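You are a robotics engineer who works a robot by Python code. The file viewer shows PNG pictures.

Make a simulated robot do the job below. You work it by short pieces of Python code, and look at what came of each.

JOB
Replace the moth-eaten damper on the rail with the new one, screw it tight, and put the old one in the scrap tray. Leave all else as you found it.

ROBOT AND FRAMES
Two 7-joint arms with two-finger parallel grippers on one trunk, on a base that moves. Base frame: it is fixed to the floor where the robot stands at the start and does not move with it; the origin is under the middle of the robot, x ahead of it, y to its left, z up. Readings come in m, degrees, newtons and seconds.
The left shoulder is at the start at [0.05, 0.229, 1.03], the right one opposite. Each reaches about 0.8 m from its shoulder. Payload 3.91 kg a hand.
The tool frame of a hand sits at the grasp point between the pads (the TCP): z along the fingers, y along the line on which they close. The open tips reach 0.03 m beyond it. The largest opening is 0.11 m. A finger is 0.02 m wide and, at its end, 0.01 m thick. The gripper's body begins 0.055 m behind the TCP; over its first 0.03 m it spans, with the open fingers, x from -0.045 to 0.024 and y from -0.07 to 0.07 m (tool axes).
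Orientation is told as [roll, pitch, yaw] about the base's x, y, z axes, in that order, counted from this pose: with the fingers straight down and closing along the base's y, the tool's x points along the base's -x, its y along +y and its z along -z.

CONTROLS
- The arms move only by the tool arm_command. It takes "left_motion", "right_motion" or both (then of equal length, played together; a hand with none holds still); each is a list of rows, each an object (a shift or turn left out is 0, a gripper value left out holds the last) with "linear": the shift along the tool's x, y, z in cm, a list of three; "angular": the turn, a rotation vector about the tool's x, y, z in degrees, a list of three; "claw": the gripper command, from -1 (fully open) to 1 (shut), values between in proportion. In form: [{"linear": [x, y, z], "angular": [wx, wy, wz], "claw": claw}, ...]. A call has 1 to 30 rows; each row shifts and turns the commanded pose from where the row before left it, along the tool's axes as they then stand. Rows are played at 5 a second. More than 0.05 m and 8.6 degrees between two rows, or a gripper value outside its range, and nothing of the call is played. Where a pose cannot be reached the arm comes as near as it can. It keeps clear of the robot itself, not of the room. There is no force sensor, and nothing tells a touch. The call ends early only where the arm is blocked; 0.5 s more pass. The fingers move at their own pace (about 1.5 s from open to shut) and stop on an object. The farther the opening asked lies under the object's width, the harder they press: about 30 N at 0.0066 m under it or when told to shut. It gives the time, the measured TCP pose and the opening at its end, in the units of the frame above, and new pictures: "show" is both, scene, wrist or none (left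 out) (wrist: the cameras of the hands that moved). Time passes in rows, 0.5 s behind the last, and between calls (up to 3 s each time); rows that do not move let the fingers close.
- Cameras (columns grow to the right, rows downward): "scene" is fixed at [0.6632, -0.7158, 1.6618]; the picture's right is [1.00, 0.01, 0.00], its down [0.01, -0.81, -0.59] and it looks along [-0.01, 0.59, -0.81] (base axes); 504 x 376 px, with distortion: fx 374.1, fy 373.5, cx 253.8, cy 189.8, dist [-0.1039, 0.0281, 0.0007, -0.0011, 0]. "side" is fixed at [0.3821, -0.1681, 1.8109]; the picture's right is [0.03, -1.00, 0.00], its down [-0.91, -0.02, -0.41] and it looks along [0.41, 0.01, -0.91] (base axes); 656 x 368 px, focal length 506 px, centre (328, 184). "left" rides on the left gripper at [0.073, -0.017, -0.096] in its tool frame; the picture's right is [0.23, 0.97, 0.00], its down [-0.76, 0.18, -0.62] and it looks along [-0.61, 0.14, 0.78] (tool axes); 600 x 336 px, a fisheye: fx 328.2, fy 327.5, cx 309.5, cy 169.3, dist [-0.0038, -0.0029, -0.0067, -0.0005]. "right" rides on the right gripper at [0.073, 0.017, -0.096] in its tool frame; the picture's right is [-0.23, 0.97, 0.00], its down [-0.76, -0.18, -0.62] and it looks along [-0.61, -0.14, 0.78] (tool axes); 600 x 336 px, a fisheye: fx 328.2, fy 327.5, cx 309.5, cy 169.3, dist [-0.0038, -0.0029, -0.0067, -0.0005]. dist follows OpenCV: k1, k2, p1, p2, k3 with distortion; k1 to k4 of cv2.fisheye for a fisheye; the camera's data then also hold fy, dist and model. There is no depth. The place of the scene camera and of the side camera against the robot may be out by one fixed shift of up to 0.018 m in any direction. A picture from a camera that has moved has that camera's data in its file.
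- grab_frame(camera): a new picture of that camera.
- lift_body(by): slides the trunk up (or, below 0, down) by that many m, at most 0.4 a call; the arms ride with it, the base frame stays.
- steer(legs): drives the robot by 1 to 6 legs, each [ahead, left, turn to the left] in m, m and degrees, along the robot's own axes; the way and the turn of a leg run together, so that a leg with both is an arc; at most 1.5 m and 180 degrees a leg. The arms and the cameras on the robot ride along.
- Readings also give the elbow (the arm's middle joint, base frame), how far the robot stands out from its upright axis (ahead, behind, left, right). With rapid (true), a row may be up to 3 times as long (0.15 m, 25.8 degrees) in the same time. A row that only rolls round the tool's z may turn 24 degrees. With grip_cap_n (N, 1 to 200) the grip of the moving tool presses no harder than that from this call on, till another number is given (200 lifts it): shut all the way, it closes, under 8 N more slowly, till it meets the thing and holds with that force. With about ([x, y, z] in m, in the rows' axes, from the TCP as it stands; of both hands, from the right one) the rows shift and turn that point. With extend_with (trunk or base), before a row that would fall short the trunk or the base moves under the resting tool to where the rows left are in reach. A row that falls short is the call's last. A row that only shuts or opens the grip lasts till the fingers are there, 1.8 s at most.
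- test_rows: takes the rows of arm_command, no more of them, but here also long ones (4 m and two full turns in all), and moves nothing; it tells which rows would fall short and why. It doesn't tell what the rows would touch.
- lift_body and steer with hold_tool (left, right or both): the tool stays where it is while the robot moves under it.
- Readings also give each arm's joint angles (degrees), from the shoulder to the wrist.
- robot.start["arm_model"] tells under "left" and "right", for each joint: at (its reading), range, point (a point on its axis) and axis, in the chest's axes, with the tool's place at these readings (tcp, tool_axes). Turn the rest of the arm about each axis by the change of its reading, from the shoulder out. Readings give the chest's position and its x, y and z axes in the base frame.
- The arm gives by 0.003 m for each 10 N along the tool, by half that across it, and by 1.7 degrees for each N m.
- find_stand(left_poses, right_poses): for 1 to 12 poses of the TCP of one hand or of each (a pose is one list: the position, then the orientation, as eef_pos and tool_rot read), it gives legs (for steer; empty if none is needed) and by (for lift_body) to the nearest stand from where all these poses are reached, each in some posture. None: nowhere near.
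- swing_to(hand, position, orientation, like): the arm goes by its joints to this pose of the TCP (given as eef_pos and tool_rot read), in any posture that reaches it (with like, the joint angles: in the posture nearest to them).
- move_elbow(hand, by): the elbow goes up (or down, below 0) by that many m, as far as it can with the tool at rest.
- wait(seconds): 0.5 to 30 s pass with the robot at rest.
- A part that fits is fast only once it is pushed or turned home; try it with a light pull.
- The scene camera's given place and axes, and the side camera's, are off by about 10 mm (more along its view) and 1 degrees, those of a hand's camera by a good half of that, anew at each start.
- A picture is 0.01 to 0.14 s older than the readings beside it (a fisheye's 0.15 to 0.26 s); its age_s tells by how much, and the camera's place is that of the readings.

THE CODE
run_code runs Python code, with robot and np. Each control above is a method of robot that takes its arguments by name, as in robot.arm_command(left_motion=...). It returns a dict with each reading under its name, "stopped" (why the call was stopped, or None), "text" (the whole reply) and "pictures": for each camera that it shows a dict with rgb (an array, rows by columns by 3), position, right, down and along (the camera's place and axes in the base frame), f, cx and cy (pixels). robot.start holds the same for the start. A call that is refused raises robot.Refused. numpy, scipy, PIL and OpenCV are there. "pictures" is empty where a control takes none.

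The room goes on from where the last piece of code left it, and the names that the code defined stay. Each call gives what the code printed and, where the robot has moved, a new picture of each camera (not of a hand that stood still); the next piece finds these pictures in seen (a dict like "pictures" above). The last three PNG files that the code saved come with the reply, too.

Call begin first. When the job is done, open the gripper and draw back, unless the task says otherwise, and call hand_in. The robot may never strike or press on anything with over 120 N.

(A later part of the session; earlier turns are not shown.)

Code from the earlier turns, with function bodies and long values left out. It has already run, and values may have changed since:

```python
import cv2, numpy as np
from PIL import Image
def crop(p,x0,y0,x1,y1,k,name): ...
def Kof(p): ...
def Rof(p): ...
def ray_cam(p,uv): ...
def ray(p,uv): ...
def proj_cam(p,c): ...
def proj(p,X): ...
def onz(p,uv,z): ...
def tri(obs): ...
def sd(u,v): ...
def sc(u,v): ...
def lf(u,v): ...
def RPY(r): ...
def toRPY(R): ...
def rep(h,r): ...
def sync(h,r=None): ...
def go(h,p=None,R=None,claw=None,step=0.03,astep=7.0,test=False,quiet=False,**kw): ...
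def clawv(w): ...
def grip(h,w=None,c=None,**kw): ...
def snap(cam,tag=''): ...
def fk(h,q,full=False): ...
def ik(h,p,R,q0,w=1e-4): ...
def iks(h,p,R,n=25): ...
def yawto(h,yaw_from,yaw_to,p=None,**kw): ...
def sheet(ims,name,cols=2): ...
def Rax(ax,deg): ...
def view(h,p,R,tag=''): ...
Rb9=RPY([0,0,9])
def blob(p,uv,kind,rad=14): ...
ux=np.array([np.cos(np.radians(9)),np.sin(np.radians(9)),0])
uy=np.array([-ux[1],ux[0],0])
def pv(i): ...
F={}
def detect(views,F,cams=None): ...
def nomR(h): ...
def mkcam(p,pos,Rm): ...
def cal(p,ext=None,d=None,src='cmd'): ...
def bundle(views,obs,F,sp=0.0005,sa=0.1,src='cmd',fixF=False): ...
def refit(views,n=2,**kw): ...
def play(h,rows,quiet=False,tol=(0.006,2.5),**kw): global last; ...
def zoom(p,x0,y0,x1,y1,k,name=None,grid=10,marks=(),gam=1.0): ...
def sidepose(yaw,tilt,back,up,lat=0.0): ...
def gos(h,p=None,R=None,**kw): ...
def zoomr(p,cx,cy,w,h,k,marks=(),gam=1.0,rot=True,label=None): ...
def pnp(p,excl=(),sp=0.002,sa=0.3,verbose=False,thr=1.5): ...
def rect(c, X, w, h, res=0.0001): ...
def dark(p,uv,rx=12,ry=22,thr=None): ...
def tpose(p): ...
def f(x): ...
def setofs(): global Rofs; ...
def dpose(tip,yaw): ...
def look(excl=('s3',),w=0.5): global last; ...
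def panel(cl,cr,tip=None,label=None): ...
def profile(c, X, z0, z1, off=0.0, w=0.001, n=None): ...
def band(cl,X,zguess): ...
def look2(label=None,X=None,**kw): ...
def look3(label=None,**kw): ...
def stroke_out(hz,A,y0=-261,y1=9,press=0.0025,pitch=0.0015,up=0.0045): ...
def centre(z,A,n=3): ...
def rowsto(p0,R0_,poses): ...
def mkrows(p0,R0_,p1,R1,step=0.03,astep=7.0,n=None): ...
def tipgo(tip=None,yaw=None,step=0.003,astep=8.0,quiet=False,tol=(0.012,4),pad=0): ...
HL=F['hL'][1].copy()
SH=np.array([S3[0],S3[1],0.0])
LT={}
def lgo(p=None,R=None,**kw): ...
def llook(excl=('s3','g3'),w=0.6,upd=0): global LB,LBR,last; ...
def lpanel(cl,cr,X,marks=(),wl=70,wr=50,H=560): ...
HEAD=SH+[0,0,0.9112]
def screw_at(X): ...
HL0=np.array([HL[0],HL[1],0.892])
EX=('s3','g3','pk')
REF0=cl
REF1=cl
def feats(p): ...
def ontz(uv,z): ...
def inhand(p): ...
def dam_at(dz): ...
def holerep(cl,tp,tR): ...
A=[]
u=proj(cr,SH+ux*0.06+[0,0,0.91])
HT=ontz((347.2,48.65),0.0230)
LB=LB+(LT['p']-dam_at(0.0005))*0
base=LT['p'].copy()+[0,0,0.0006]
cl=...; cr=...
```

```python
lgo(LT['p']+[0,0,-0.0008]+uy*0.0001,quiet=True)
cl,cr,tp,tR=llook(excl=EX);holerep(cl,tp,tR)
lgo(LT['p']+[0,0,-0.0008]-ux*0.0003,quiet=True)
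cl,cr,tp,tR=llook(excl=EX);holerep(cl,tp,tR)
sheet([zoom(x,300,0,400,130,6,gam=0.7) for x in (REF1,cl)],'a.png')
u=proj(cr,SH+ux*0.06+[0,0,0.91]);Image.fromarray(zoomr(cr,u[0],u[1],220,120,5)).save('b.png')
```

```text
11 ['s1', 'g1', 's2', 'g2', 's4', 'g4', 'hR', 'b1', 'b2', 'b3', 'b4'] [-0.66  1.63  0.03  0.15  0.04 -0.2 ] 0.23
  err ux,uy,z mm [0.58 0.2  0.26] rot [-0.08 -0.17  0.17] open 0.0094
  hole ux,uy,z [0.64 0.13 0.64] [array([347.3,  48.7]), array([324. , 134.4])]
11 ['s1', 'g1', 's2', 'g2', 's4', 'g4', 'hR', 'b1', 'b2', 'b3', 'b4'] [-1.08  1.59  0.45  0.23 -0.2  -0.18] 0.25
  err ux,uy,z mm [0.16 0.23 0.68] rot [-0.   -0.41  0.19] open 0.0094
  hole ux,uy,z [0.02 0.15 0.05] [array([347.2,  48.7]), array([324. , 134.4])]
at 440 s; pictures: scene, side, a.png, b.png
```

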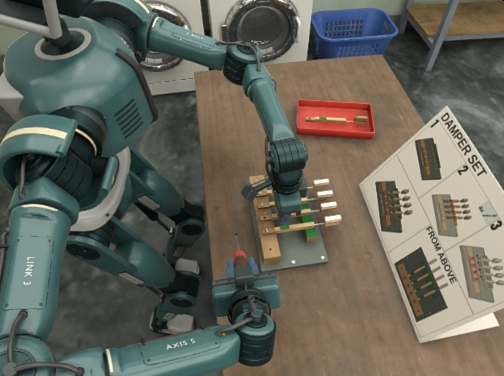

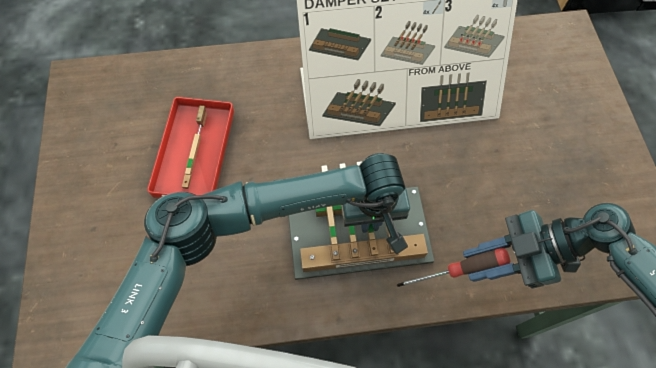

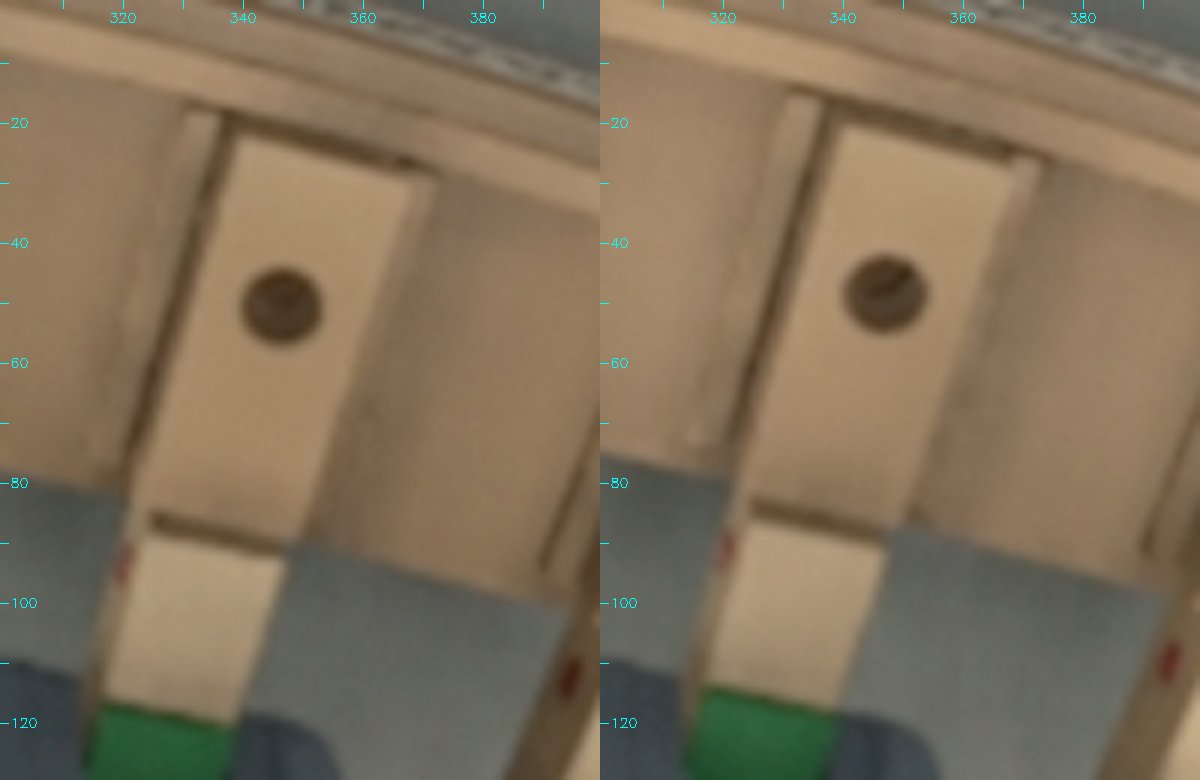

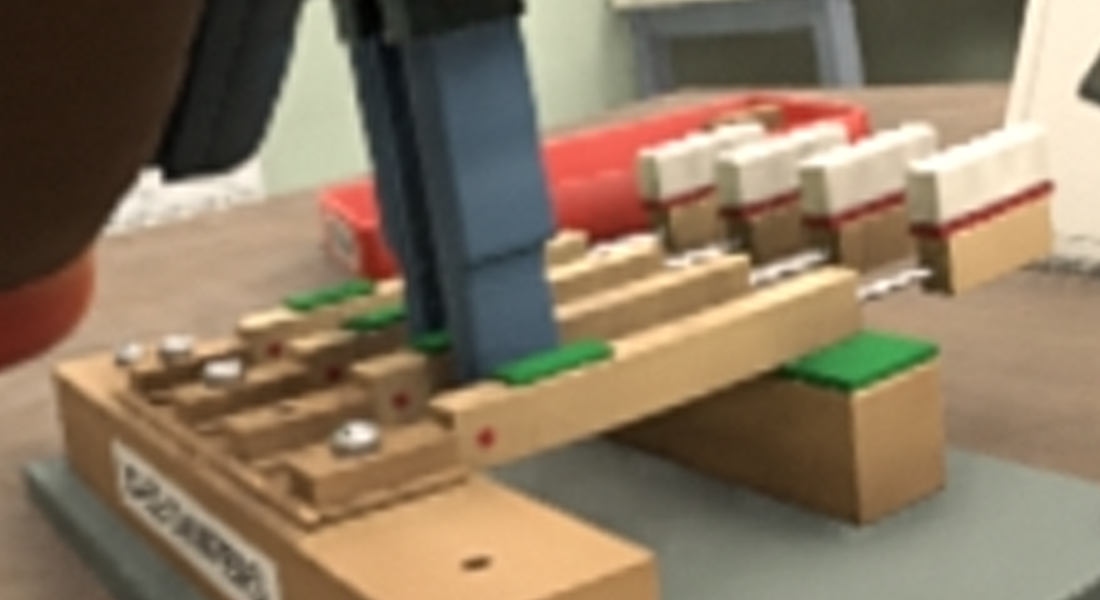

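```python
grip('left',w=0.022)
cl,cr,tp,tR=llook(excl=EX);h,g=feats(cl)
def hrep(cl):
    h=blob(cl,proj(cl,SH+[0,0,0.9014]),'hole',14);g=blob(cl,proj(cl,F['g3'][1]),'green',34)
    for nm,b,X in (('hole',h,SH+[0,0,0.9014]),('green',g,F['g3'][1])):
        if b: e=onz(cl,b[0],X[2])-X;print('  ',nm,round(e@ux*1000,2),round(e@uy*1000,2))
hrep(cl);hrep(REF0);hrep(REF1)
lgo(LT['p']+[0,0,0.025],step=0.004)
cl,cr,tp,tR=llook(excl=EX,upd=0.5);hrep(cl)
```

```text
left t 440.9 pos [ 0.7105 -0.2394  0.9247] rot [0.0, 0.0, 9.5] open 0.0223 err [-2.   0.9  0.4] [0.2 0.2 0.1] J [75.6, -7.8, -86.9, 67.7, -105.2, 89.3, -95.2] stop None
10 ['s1', 'g1', 's2', 's4', 'g4', 'hR', 'b1', 'b2', 'b3', 'b4'] [-0.93  1.56  0.38  0.21  0.29 -0.19] 0.21
  err ux,uy,z mm [0.31 0.17 0.6 ] rot [-0.02  0.08  0.18] open 0.0223
   hole -0.13 -0.0
   green -0.25 0.71
   hole -0.08 0.09
   green -0.28 0.34
   hole -0.21 -0.05
   green -1.5 1.14
left t 443.3 pos [ 0.7114 -0.2394  0.949 ] rot [0.0, 0.0, 9.5] open 0.0223 err [-1.   0.9 -0.3] [0.2 0.2 0.1] J [77.8, -7.6, -85.3, 69.1, -103.5, 91.5, -94.4] stop None
10 ['s1', 'g1', 's2', 'g2', 's4', 'g4', 'b1', 'b2', 'b3', 'b4'] [-1.46  1.41  0.08  0.22  0.27 -0.17] 0.18
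  err ux,uy,z mm [-0.31  0.12  0.3 ] rot [-0.01  0.06  0.2 ] open 0.0223
   hole -0.05 0.01
   green -0.04 0.75
at 444 s; pictures: scene, left, side
```

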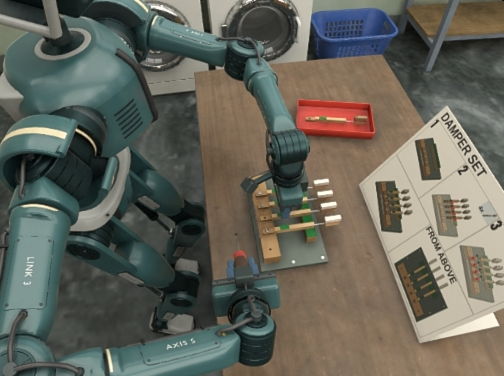

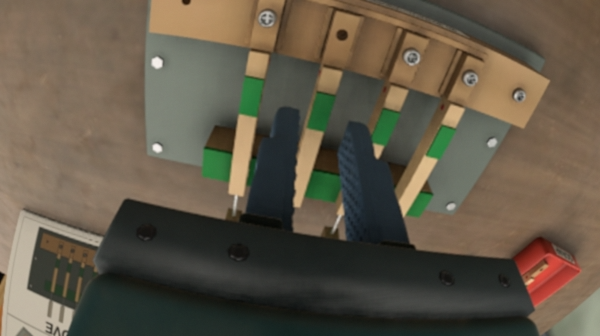

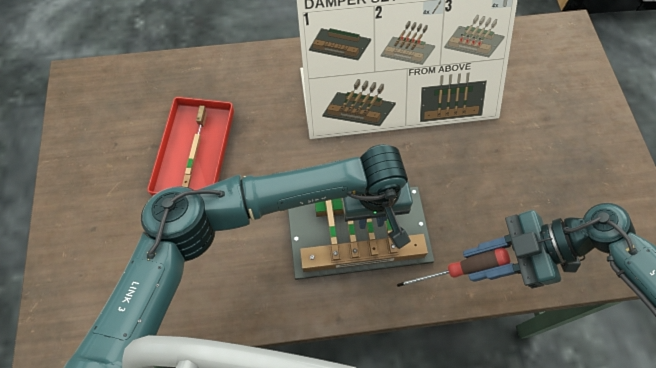

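```python
lgo(LT['p']+[0,0,0.02],step=0.01)
PK=np.array([HL0[0],HL0[1],0])
lgo(PK+[0,0,0.965],Rb9,step=0.02)
lgo(PK+[0,0,0.935],step=0.008,claw=clawv(0.018))
cl,cr,tp,tR=llook(excl=EX,upd=0.7)
b=blob(cl,proj(cl,HL0+[0,0,0.003]),'screw',16);e=onz(cl,b[0],0.892+0.003)-HL0;print('screw',e@ux*1000,e@uy*1000)
lgo(PK+[0,0,0.926],step=0.003)
cl,cr,tp,tR=llook(excl=EX,upd=0.5)
for z in (0.924,0.923,0.922,0.921,0.920):
    lgo(PK+[0,0,z],step=0.001,quiet=True)
    cl,cr,tp,tR=llook(excl=EX);print('   z',z,tp[2].round(5))
    if tp[2]-z>0.001: break
Image.fromarray(lpanel(cl,cr,HL0+[0,0,0.003],[HL0+[0,0,0.0033]],wl=70,wr=40)).save('a.png')
```

```text
left t 444.6 pos [ 0.7122 -0.2401  0.9689] rot [0.0, 0.0, 9.5] open 0.0223 err [-0.4  0.3 -0.3] [0.2 0.3 0.1] J [79.7, -7.6, -84.0, 69.6, -102.1, 93.2, -94.2] stop None
left t 446.4 pos [ 0.6482 -0.1307  0.966 ] rot [-0.1, 0.0, 9.5] open 0.0223 err [-1.4  2.3  0.9] [0.1 0.2 0.2] J [76.6, 14.5, -83.5, 104.0, -101.9, 95.9, -82.4] stop None
left t 447.6 pos [ 0.6488 -0.1304  0.9367] rot [-0.1, 0.0, 9.1] open 0.0184 err [-0.8  2.6  1.6] [ 0.1  0.2 -0.2] J [74.1, 14.6, -86.1, 102.9, -105.0, 93.1, -83.6] stop None
10 ['s1', 'g1', 's2', 'g2', 's4', 'g4', 'hR', 'b1', 'b3', 'b4'] [-1.68  1.61  1.09  0.21  0.2  -0.51] 0.19
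  err ux,uy,z mm [-0.34  0.29  1.22] rot [-0.02 -0.05 -0.23] open 0.0184
screw -0.0560360524596885 0.3631752853347488
left t 449.3 pos [ 0.649  -0.1304  0.925 ] rot [0.0, 0.1, 9.4] open 0.0184 err [-0.9  2.8 -0.2] [ 0.2  0.3 -0. ] J [73.3, 14.6, -87.0, 102.4, -106.1, 92.2, -83.4] stop None
10 ['s1', 'g1', 's2', 'g2', 's4', 'g4', 'hR', 'b2', 'b3', 'b4'] [-2.55  1.79  1.68  0.29  0.33 -0.03] 0.31
  err ux,uy,z mm [-0.93  0.36  0.91] rot [0.09 0.12 0.41] open 0.0184
9 ['s1', 'g1', 's2', 'g2', 's4', 'g4', 'hR', 'b3', 'b4'] [-2.46  1.78  1.36  0.26  0.2   0.07] 0.21
  err ux,uy,z mm [-0.34  0.23  0.2 ] rot [ 0.01 -0.07  0.3 ] open 0.0184
   z 0.924 0.9242
9 ['s1', 'g1', 's2', 'g2', 's4', 'g4', 'hR', 'b3', 'b4'] [-1.66  1.8   0.82  0.22  0.25 -0.43] 0.18
  err ux,uy,z mm [ 0.46  0.12 -0.34] rot [-0.02 -0.03 -0.2 ] open 0.0184
   z 0.923 0.92266
9 ['s1', 'g1', 's2', 'g2', 's4', 'g4', 'hR', 'b3', 'b4'] [-1.67  1.77  1.22  0.27  0.2  -0.39] 0.21
  err ux,uy,z mm [0.46 0.09 0.05] rot [ 0.02 -0.08 -0.16] open 0.0184
   z 0.922 0.92205
9 ['s1', 'g1', 's2', 'g2', 's4', 'g4', 'hR', 'b3', 'b4'] [-1.64  1.77  2.17  0.27  0.2  -0.4 ] 0.2
  err ux,uy,z mm [0.48 0.07 1.01] rot [ 0.02 -0.08 -0.17] open 0.0184
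   z 0.921 0.92201
at 455 s; pictures: scene, left, side, a.png
```

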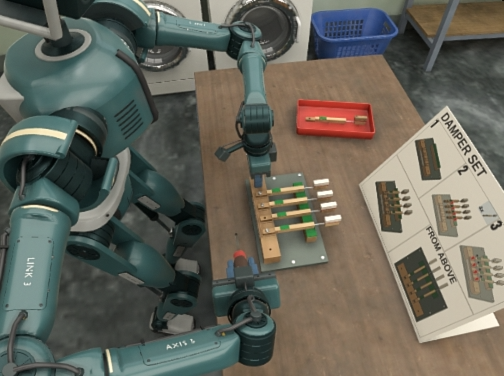

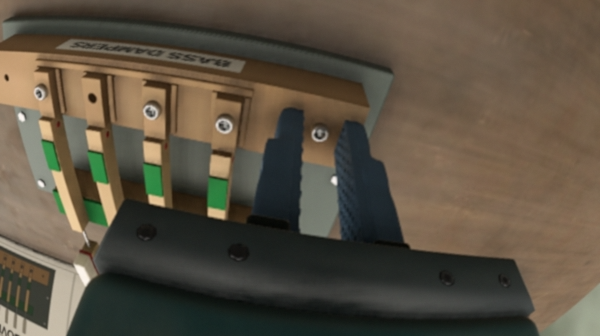

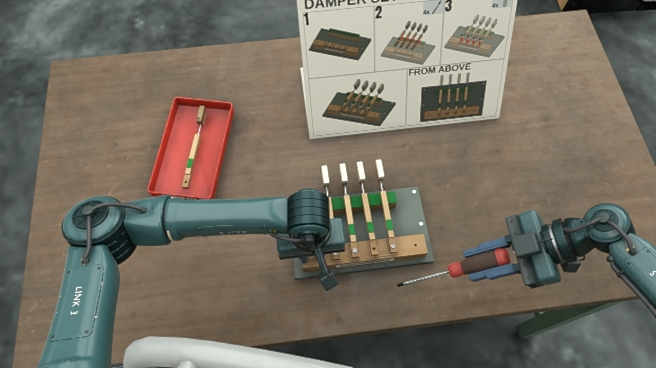

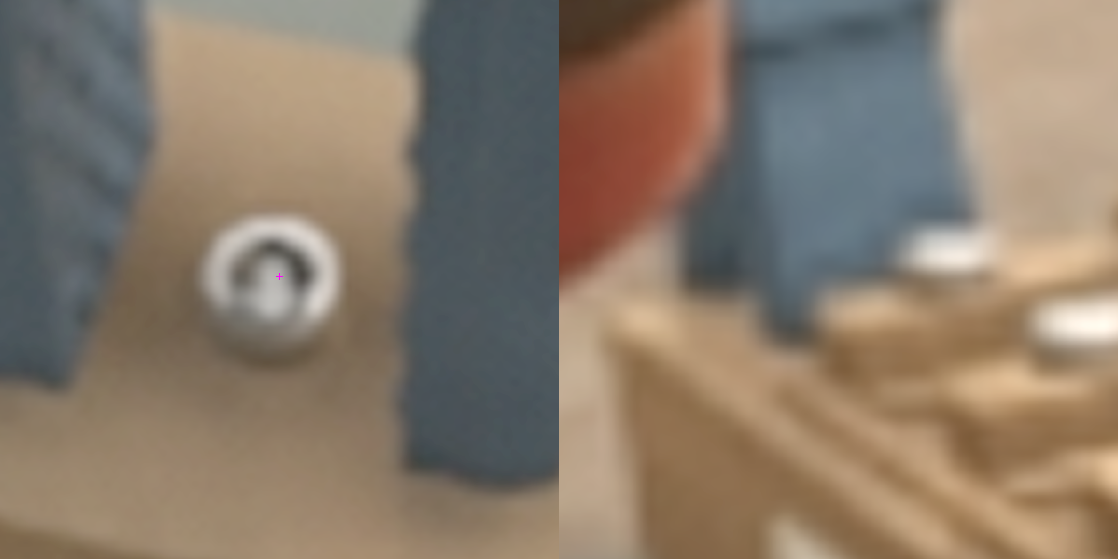

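```python
lgo(PK+[0,0,0.9217],quiet=True)
grip('left',c=1,grip_cap_n=14)
cl,cr,tp,tR=llook(excl=EX,w=1.5);GS2=(cl,tp,tR);A=[lpanel(cl,cr,tp+tR@[0,0,0.035],wl=50,wr=40,H=450)]
for dz in (0.003,0.009):
    lgo(PK+[0,0,0.922+dz],step=0.001,quiet=True)
    cl,cr,tp,tR=llook(excl=EX);A.append(lpanel(cl,cr,tp+tR@[0,0,0.035],wl=50,wr=40,H=450))
sheet(A,'a.png',2)
```

```text
left t 456.3 pos [ 0.6491 -0.1324  0.9223] rot [0.1, -0.1, 9.0] open 0.0082 err [-1.3  0.9  1.8] [ 0.4  0.2 -0.2] J [73.0, 14.4, -87.3, 101.9, -106.4, 91.8, -84.1] stop None
9 ['s1', 'g1', 's2', 'g2', 's4', 'g4', 'hR', 'b3', 'b4'] [-1.67  1.26  1.48  0.27  0.22 -0.42] 0.22
  err ux,uy,z mm [ 0.38 -0.42  0.32] rot [ 0.02 -0.06 -0.19] open 0.0082
9 ['s1', 'g1', 's2', 'g2', 's4', 'g4', 'hR', 'b3', 'b4'] [-1.59  1.37  0.48  0.28  0.25 -0.43] 0.21
  err ux,uy,z mm [ 0.45 -0.31 -0.68] rot [ 0.03 -0.03 -0.2 ] open 0.0082
9 ['s1', 'g1', 's2', 'g2', 's4', 'g4', 'hR', 'b3', 'b4'] [-1.58  1.5   0.76  0.32  0.26 -0.42] 0.19
  err ux,uy,z mm [ 0.46 -0.25 -0.4 ] rot [ 0.07 -0.02 -0.19] open 0.0082
at 462 s; pictures: scene, left, side, a.png
```

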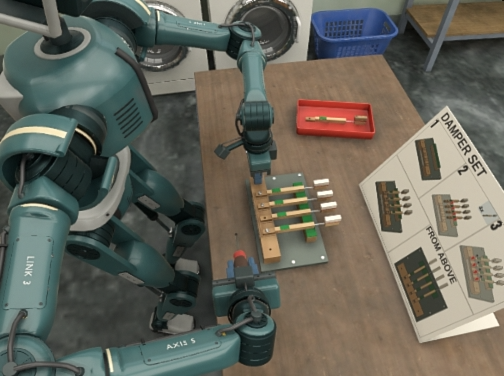

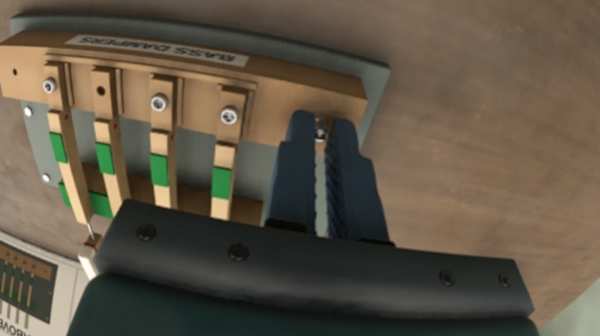

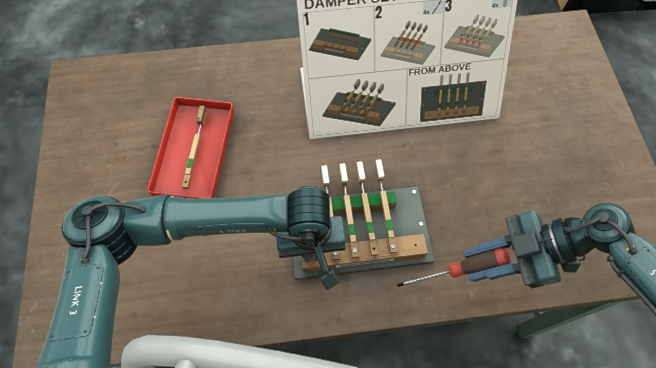

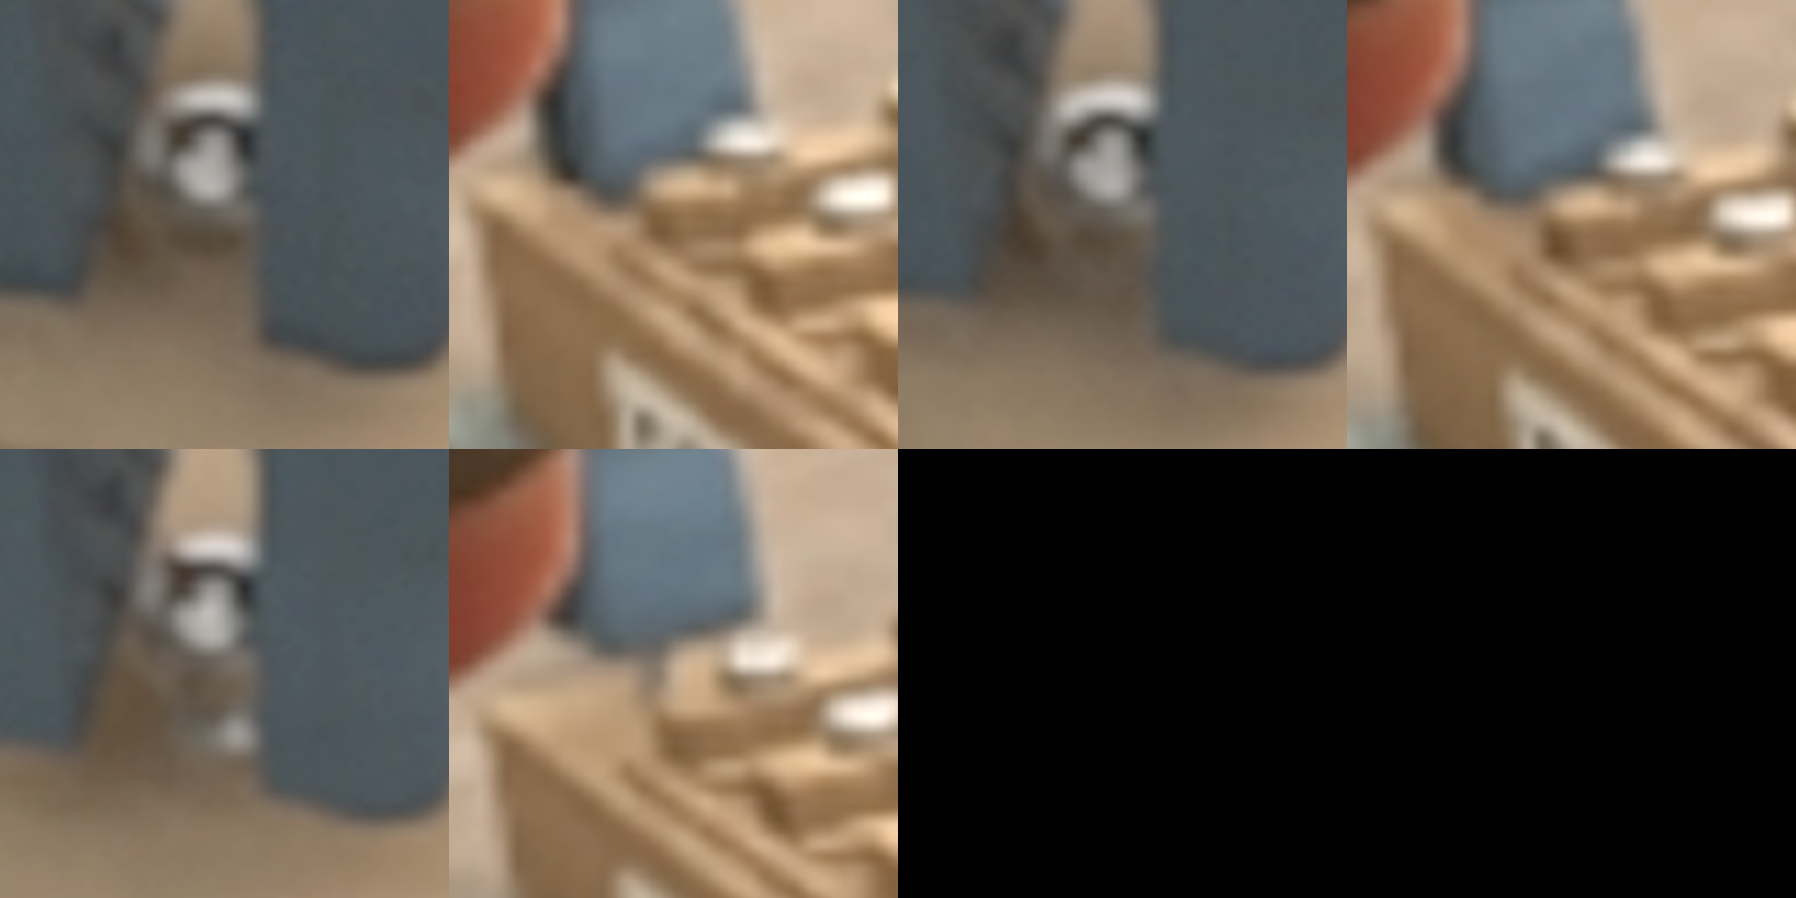

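```python
del F['pk'];F['hL']=('hole',HL.copy())
EX=('s3','g3')
A=[]
for dz in (0.015,0.02):
    lgo(PK+[0,0,0.922+dz],step=0.001,quiet=True)
    cl,cr,tp,tR=llook(excl=EX+('hL',));A.append(lpanel(cl,cr,tp+tR@[0,0,0.038],wl=50,wr=40,H=450))
_,tp,tR=GS2;STIP=tR.T@(HL0+[0,0,-0.016]-tp);STIP[1]=0;print(STIP)
lgo(PK+[0,0,0.922+0.042],step=0.005)
FH=SH+[0,0,0.9014]
lgo(screw_at(FH+[0,0,0.016]),step=0.012)
lgo(screw_at(FH+[0,0,0.007]),step=0.003)
cl,cr,tp,tR=llook(excl=EX,upd=0.6);A.append(lpanel(cl,cr,tp+tR@[0,0,0.042],[FH,tp+tR@STIP],wl=50,wr=40,H=450))
lgo(screw_at(FH+[0,0,0.003]),step=0.002)
cl,cr,tp,tR=llook(excl=EX);A.append(lpanel(cl,cr,tp+tR@[0,0,0.042],[FH,tp+tR@STIP],wl=50,wr=40,H=450))
sheet(A,'a.png',2)
```

```text
9 ['s1', 'g1', 's2', 'g2', 's4', 'g4', 'hR', 'b3', 'b4'] [-1.17  1.37  0.36  0.32  0.27 -0.41] 0.19
  err ux,uy,z mm [ 0.83 -0.41 -0.8 ] rot [ 0.07 -0.01 -0.18] open 0.0082
9 ['s1', 'g1', 's2', 'g2', 's4', 'g4', 'hR', 'b3', 'b4'] [-1.6   1.45  0.66  0.29  0.23 -0.43] 0.18
  err ux,uy,z mm [ 0.39 -0.24 -0.51] rot [ 0.04 -0.04 -0.21] open 0.0082
[0.0004 0.     0.046 ]
left t 466.9 pos [ 0.6496 -0.132   0.963 ] rot [0.1, -0.1, 8.9] open 0.0082 err [-0.7  1.3  0.2] [ 0.4  0.2 -0.3] J [75.3, 14.3, -83.1, 103.5, -103.2, 96.3, -83.3] stop None
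left t 469.3 pos [ 0.6678 -0.2465  0.9629] rot [0.2, -0.1, 8.9] open 0.0082 err [-1.3  1.2  0.7] [ 0.5  0.2 -0.3] J [77.4, -7.3, -84.6, 78.2, -103.7, 94.3, -86.5] stop None
left t 470.4 pos [ 0.6679 -0.2468  0.9537] rot [0.1, -0.1, 9.0] open 0.0082 err [-1.3  0.9  0.5] [ 0.4  0.2 -0.2] J [76.6, -7.2, -85.3, 78.0, -104.3, 93.3, -86.7] stop None
11 ['s1', 'g1', 's2', 's4', 'g4', 'hR', 'b1', 'b2', 'b3', 'b4', 'hL'] [-0.91  1.28  0.39  0.32  0.24 -0.39] 0.15
  err ux,uy,z mm [ 1.12 -0.51 -0.81] rot [ 0.07 -0.04 -0.16] open 0.0082
left t 471.7 pos [ 0.6663 -0.2466  0.9498] rot [0.1, -0.1, 8.9] open 0.0082 err [-2.1  0.9  0.1] [ 0.4  0.2 -0.4] J [76.3, -7.2, -85.7, 78.1, -104.6, 93.0, -86.6] stop None
11 ['s1', 'g1', 's2', 's4', 'g4', 'hR', 'b1', 'b2', 'b3', 'b4', 'hL'] [-1.1   1.1   0.23  0.38  0.22 -0.5 ] 0.18
  err ux,uy,z mm [ 0.21 -0.38 -0.47] rot [ 0.09 -0.04 -0.17] open 0.0082
at 472 s; pictures: scene, left, side, a.png
```

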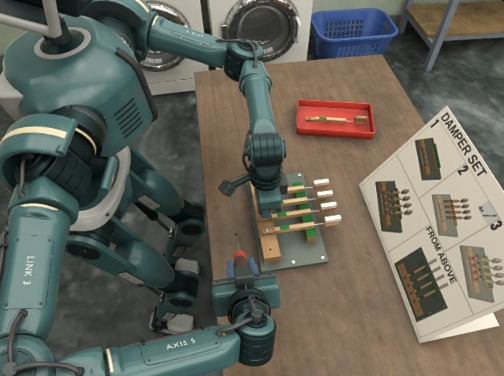

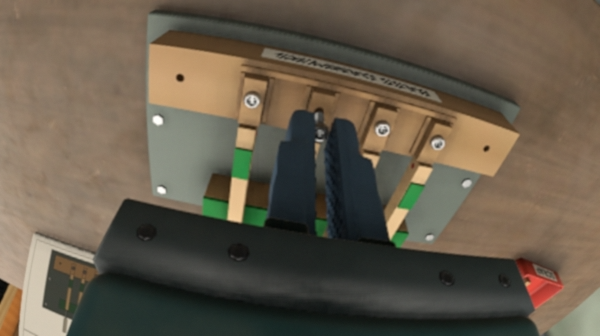

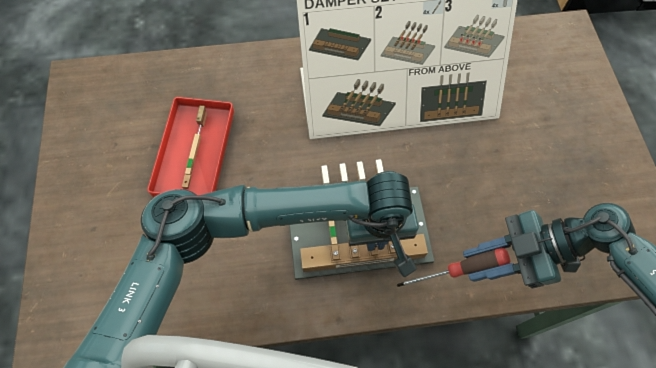

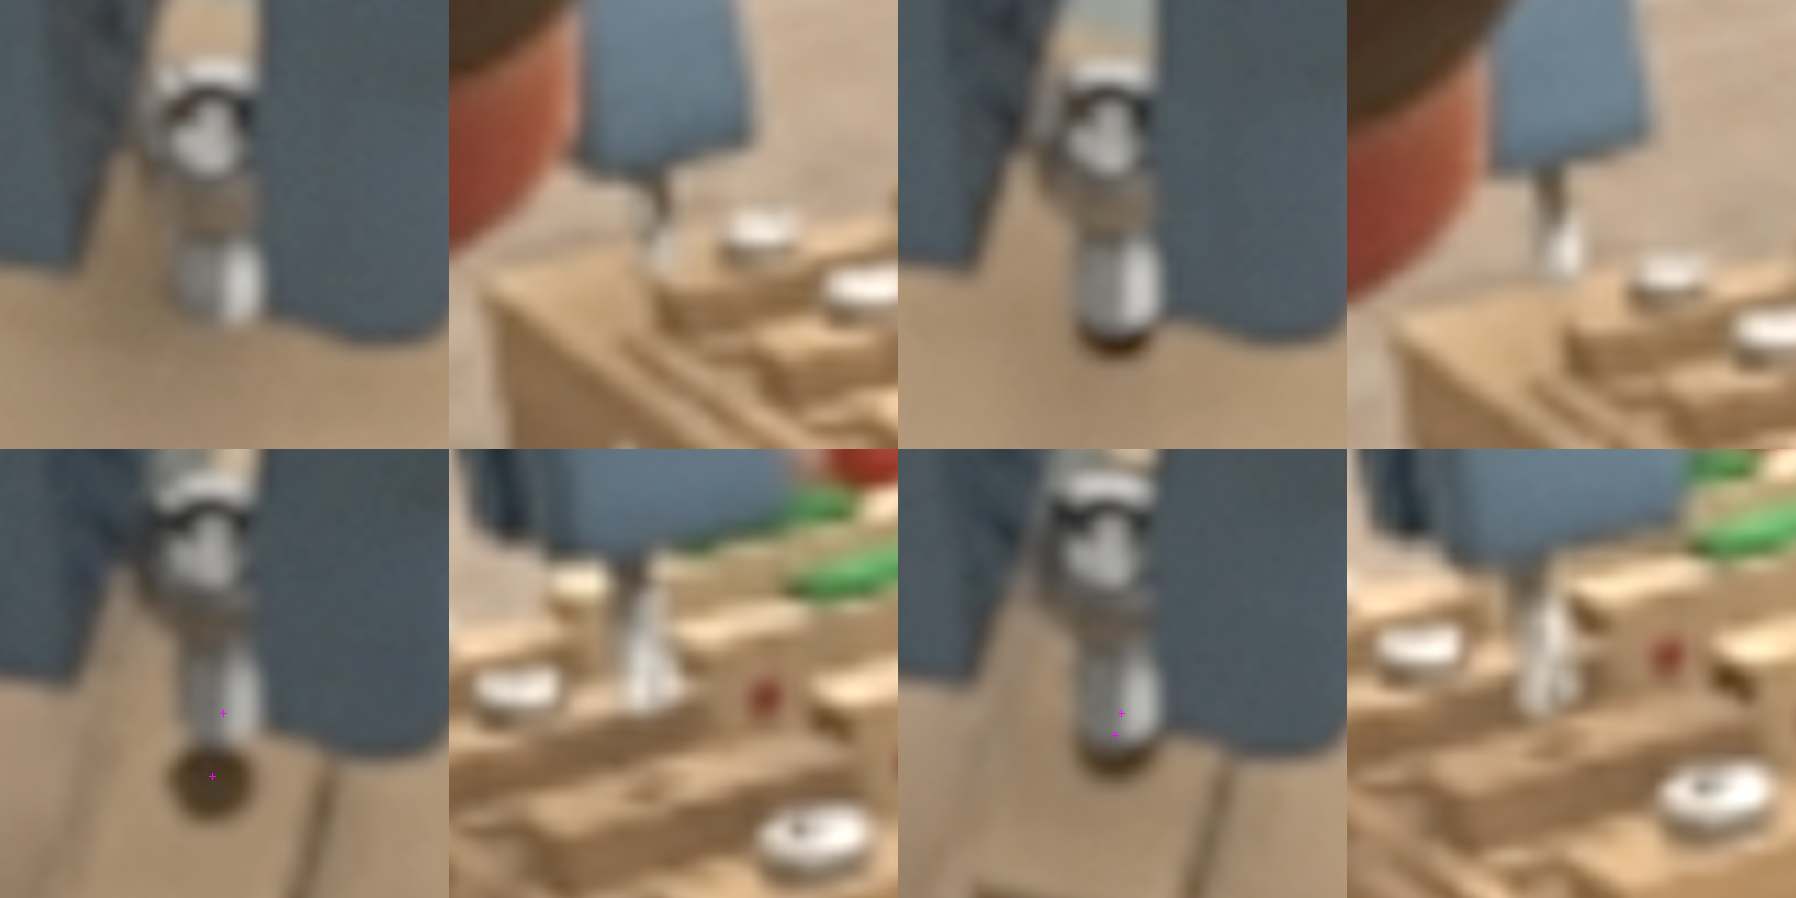

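```python
LB=LB-uy*0.00025+ux*0.0001
A=[]
def tiprep(tp,tR):
    e=tp+tR@STIP-FH;e=np.array([e@ux,e@uy,e[2]]);print('  tip',(e*1000).round(2));return e
for i in range(4):
    lgo(screw_at(FH+[0,0,0.0018]),step=0.002,quiet=True)
    cl,cr,tp,tR=llook(excl=EX);e=tiprep(tp,tR)
    if abs(e[0])<0.0003 and abs(e[1])<0.0003: break
    LB=LB+0.5*(e[0]*ux+e[1]*uy)
for dz in (0.0005,-0.0007,-0.002,-0.004):
    lgo(screw_at(FH+[0,0,dz]),step=0.001,quiet=True)
    cl,cr,tp,tR=llook(excl=EX);e=tiprep(tp,tR);A.append(lpanel(cl,cr,tp+tR@[0,0,0.042],[FH],wl=50,wr=40,H=450))
    if e[2]-dz>0.0008: break
sheet(A,'a.png',2)
```

```text
11 ['s1', 'g1', 's2', 's4', 'g4', 'hR', 'b1', 'b2', 'b3', 'b4', 'hL'] [-0.85  0.82  0.37  0.37  0.24 -0.48] 0.16
  err ux,uy,z mm [ 0.31 -0.4  -0.33] rot [ 0.08 -0.01 -0.16] open 0.0082
  tip [ 0.33 -0.34  1.47]
11 ['s1', 'g1', 's2', 's4', 'g4', 'hR', 'b1', 'b2', 'b3', 'b4', 'hL'] [-0.66  0.75  0.43  0.37  0.23 -0.49] 0.17
  err ux,uy,z mm [ 0.29 -0.4  -0.27] rot [ 0.08 -0.02 -0.16] open 0.0082
  tip [ 0.31 -0.34  1.53]
11 ['s1', 'g1', 's2', 's4', 'g4', 'hR', 'b1', 'b2', 'b3', 'b4', 'hL'] [-0.5   0.55  0.43  0.37  0.25 -0.49] 0.17
  err ux,uy,z mm [ 0.32 -0.42 -0.27] rot [ 0.08  0.   -0.16] open 0.0082
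  tip [ 0.32 -0.36  1.53]
11 ['s1', 'g1', 's2', 's4', 'g4', 'hR', 'b1', 'b2', 'b3', 'b4', 'hL'] [-1.28  1.47  0.38  0.35  0.26 -0.48] 0.18
  err ux,uy,z mm [-0.52  0.8  -0.33] rot [ 0.06  0.01 -0.15] open 0.0082
  tip [-0.51  0.85  1.47]
11 ['s1', 'g1', 's2', 's4', 'g4', 'hR', 'b1', 'b2', 'b3', 'b4', 'hL'] [-0.74  1.22  0.27  0.36  0.22 -0.49] 0.18
  err ux,uy,z mm [ 0.29  0.07 -0.43] rot [ 0.07 -0.03 -0.16] open 0.0082
  tip [0.32 0.12 0.07]
11 ['s1', 'g1', 's2', 's4', 'g4', 'hR', 'b1', 'b2', 'b3', 'b4', 'hL'] [-0.67  1.27  0.35  0.37  0.22 -0.49] 0.18
  err ux,uy,z mm [ 0.37  0.1  -0.36] rot [ 0.07 -0.03 -0.17] open 0.0082
  tip [ 0.41  0.15 -1.06]
11 ['s1', 'g1', 's2', 's4', 'g4', 'hR', 'b1', 'b2', 'b3', 'b4', 'hL'] [-0.66  1.27  0.59  0.35  0.22 -0.51] 0.18
  err ux,uy,z mm [ 0.39  0.09 -0.11] rot [ 0.06 -0.03 -0.18] open 0.0082
  tip [ 0.42  0.13 -2.11]
11 ['s1', 'g1', 's2', 's4', 'g4', 'hR', 'b1', 'b2', 'b3', 'b4', 'hL'] [-1.54  1.18  0.29  0.34  0.24 -0.5 ] 0.18
  err ux,uy,z mm [-0.59  0.12 -0.41] rot [ 0.05 -0.01 -0.17] open 0.0082
  tip [-0.57  0.16 -4.41]
at 481 s; pictures: scene, left, side, a.png
```

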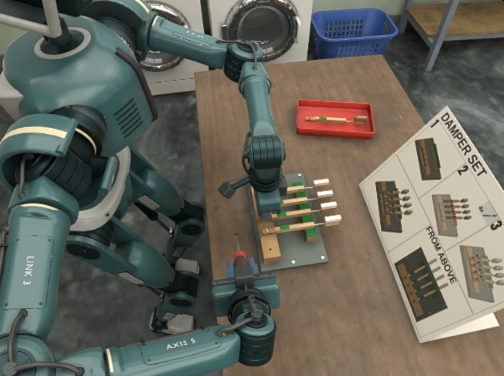

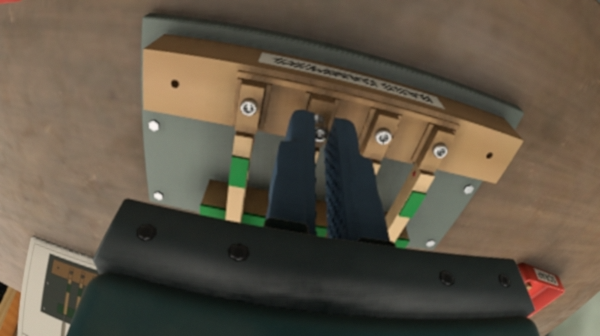

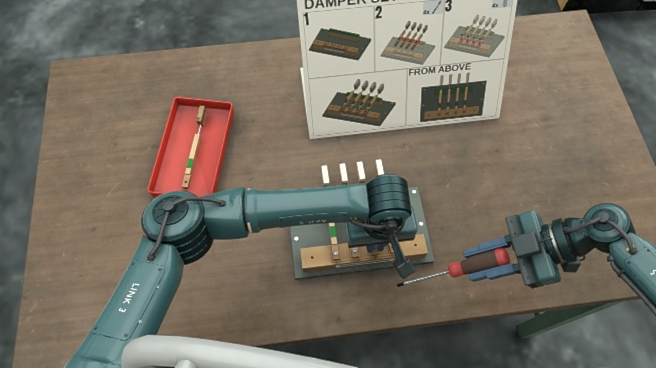

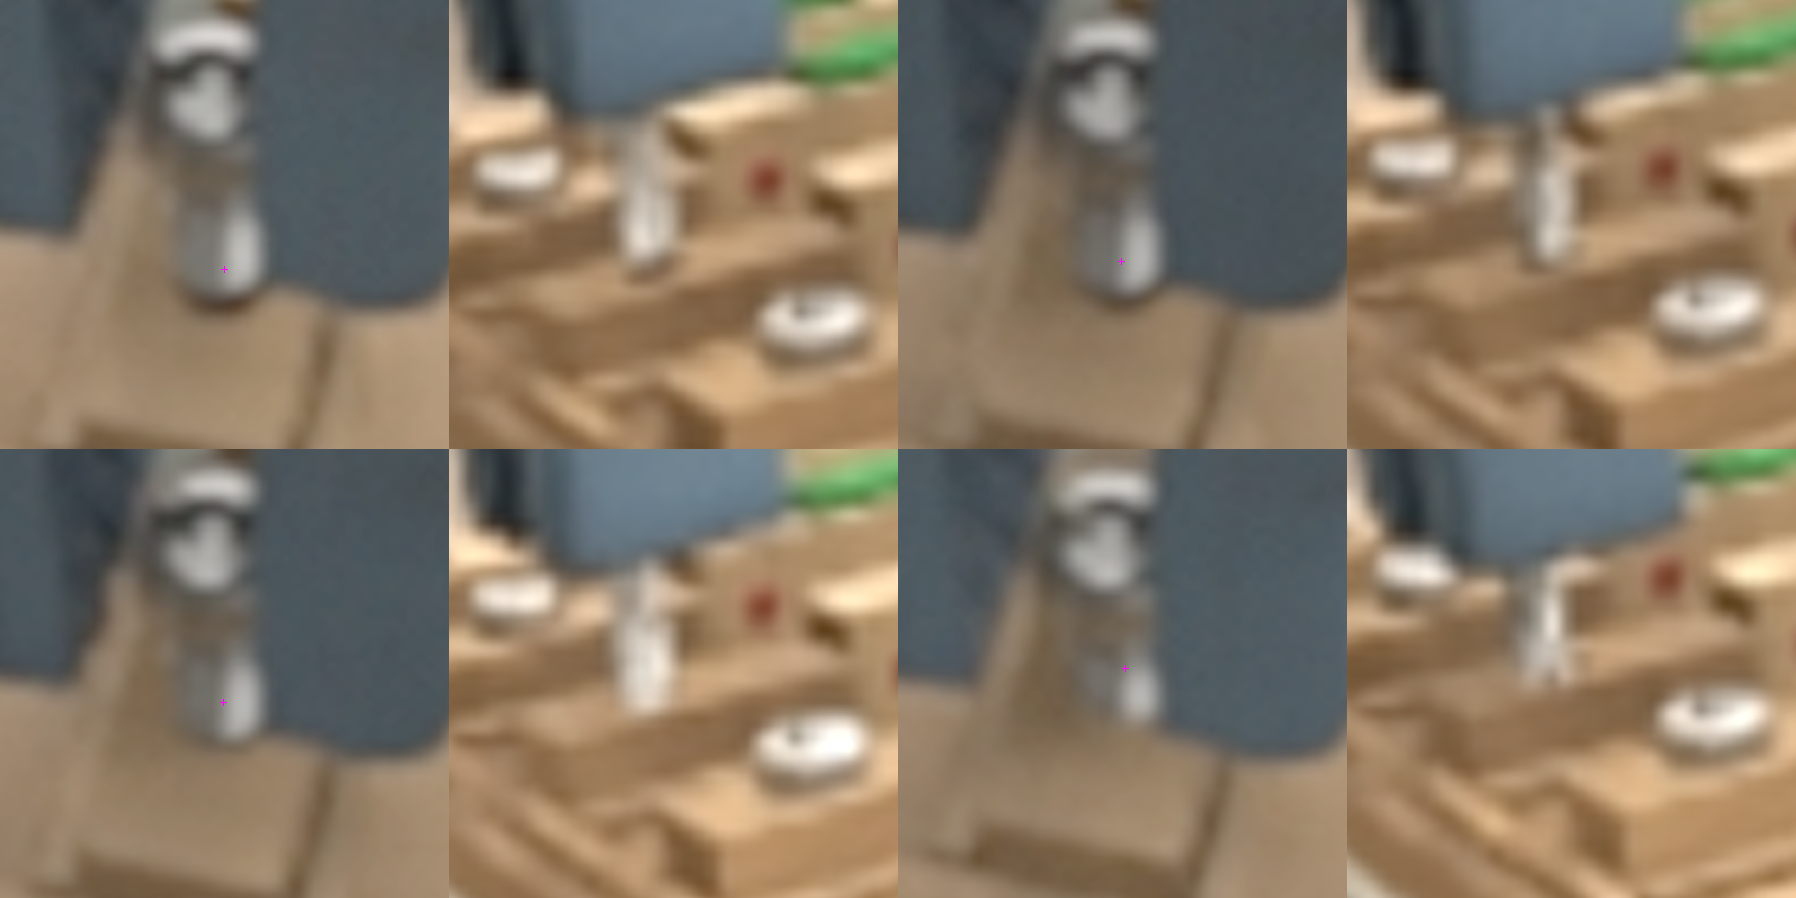

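```python
A=[]
for dz in (-0.007,-0.0088,-0.0098,-0.0106):
    lgo(screw_at(FH+[0,0,dz]),step=0.001,quiet=True)
    cl,cr,tp,tR=llook(excl=EX);e=tiprep(tp,tR)
    if e[2]-dz>0.0003: break
A.append(lpanel(cl,cr,SH+[0,0,0.907],[HEAD],wl=60,wr=40,H=450))
grip('left',w=0.022)
cl,cr,tp,tR=llook(excl=EX);A.append(lpanel(cl,cr,SH+[0,0,0.907],[HEAD],wl=60,wr=40,H=450))
lgo(SH+[0,0,0.948],step=0.004)
cl,cr,tp,tR=llook(excl=EX);A.append(lpanel(cl,cr,SH+[0,0,0.907],[HEAD],wl=60,wr=40,H=450))
sheet(A,'a.png',2)
```

```text
11 ['s1', 'g1', 's2', 's4', 'g4', 'hR', 'b1', 'b2', 'b3', 'b4', 'hL'] [-1.26  1.21  0.31  0.37  0.21 -0.49] 0.2
  err ux,uy,z mm [-0.3   0.09 -0.39] rot [ 0.08 -0.04 -0.16] open 0.0082
  tip [-0.25  0.15 -7.39]
11 ['s1', 'g1', 's2', 's4', 'g4', 'hR', 'b1', 'b2', 'b3', 'b4', 'hL'] [-1.09  1.1  -0.02  0.33  0.17 -0.51] 0.19
  err ux,uy,z mm [-0.14 -0.05 -0.72] rot [ 0.04 -0.09 -0.18] open 0.0082
  tip [-0.07 -0.03 -9.52]
11 ['s1', 'g1', 's2', 's4', 'g4', 'hR', 'b1', 'b2', 'b3', 'b4', 'hL'] [-0.95  1.    0.31  0.17  0.01 -0.52] 0.18
  err ux,uy,z mm [-0.02 -0.18 -0.4 ] rot [-0.13 -0.24 -0.19] open 0.0082
  tip [  0.16  -0.31 -10.2 ]
11 ['s1', 'g1', 's2', 's4', 'g4', 'hR', 'b1', 'b2', 'b3', 'b4', 'hL'] [-0.95  1.02  1.08  0.13 -0.02 -0.51] 0.19
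  err ux,uy,z mm [-0.01 -0.17  0.37] rot [-0.16 -0.27 -0.18] open 0.0082
  tip [  0.18  -0.33 -10.23]
left t 487.5 pos [ 0.6651 -0.2464  0.9367] rot [-0.2, -0.2, 9.5] open 0.022 err [-2.9  0.8  0.6] [0.1 0.  0.2] J [75.1, -6.8, -86.9, 78.3, -105.7, 91.5, -86.0] stop None
11 ['s1', 'g1', 's2', 's4', 'g4', 'hR', 'b1', 'b2', 'b3', 'b4', 'hL'] [-1.96  1.94  0.01  0.2  -0.12 -0.03] 0.3
  err ux,uy,z mm [-0.86  0.9  -0.7 ] rot [-0.09 -0.37  0.3 ] open 0.022
left t 489.0 pos [ 0.6654 -0.2457  0.9475] rot [-0.2, -0.2, 9.5] open 0.022 err [-2.2  1.6  0.2] [0.1 0.  0.2] J [76.1, -6.8, -86.1, 78.7, -104.9, 92.5, -85.7] stop None
11 ['s1', 'g1', 's2', 's4', 'g4', 'hR', 'b1', 'b2', 'b3', 'b4', 'hL'] [-1.43  1.83 -0.5   0.17  0.03  0.02] 0.26
  err ux,uy,z mm [-0.37  0.77 -1.19] rot [-0.12 -0.22  0.35] open 0.022
at 490 s; pictures: scene, left, side, a.png
```

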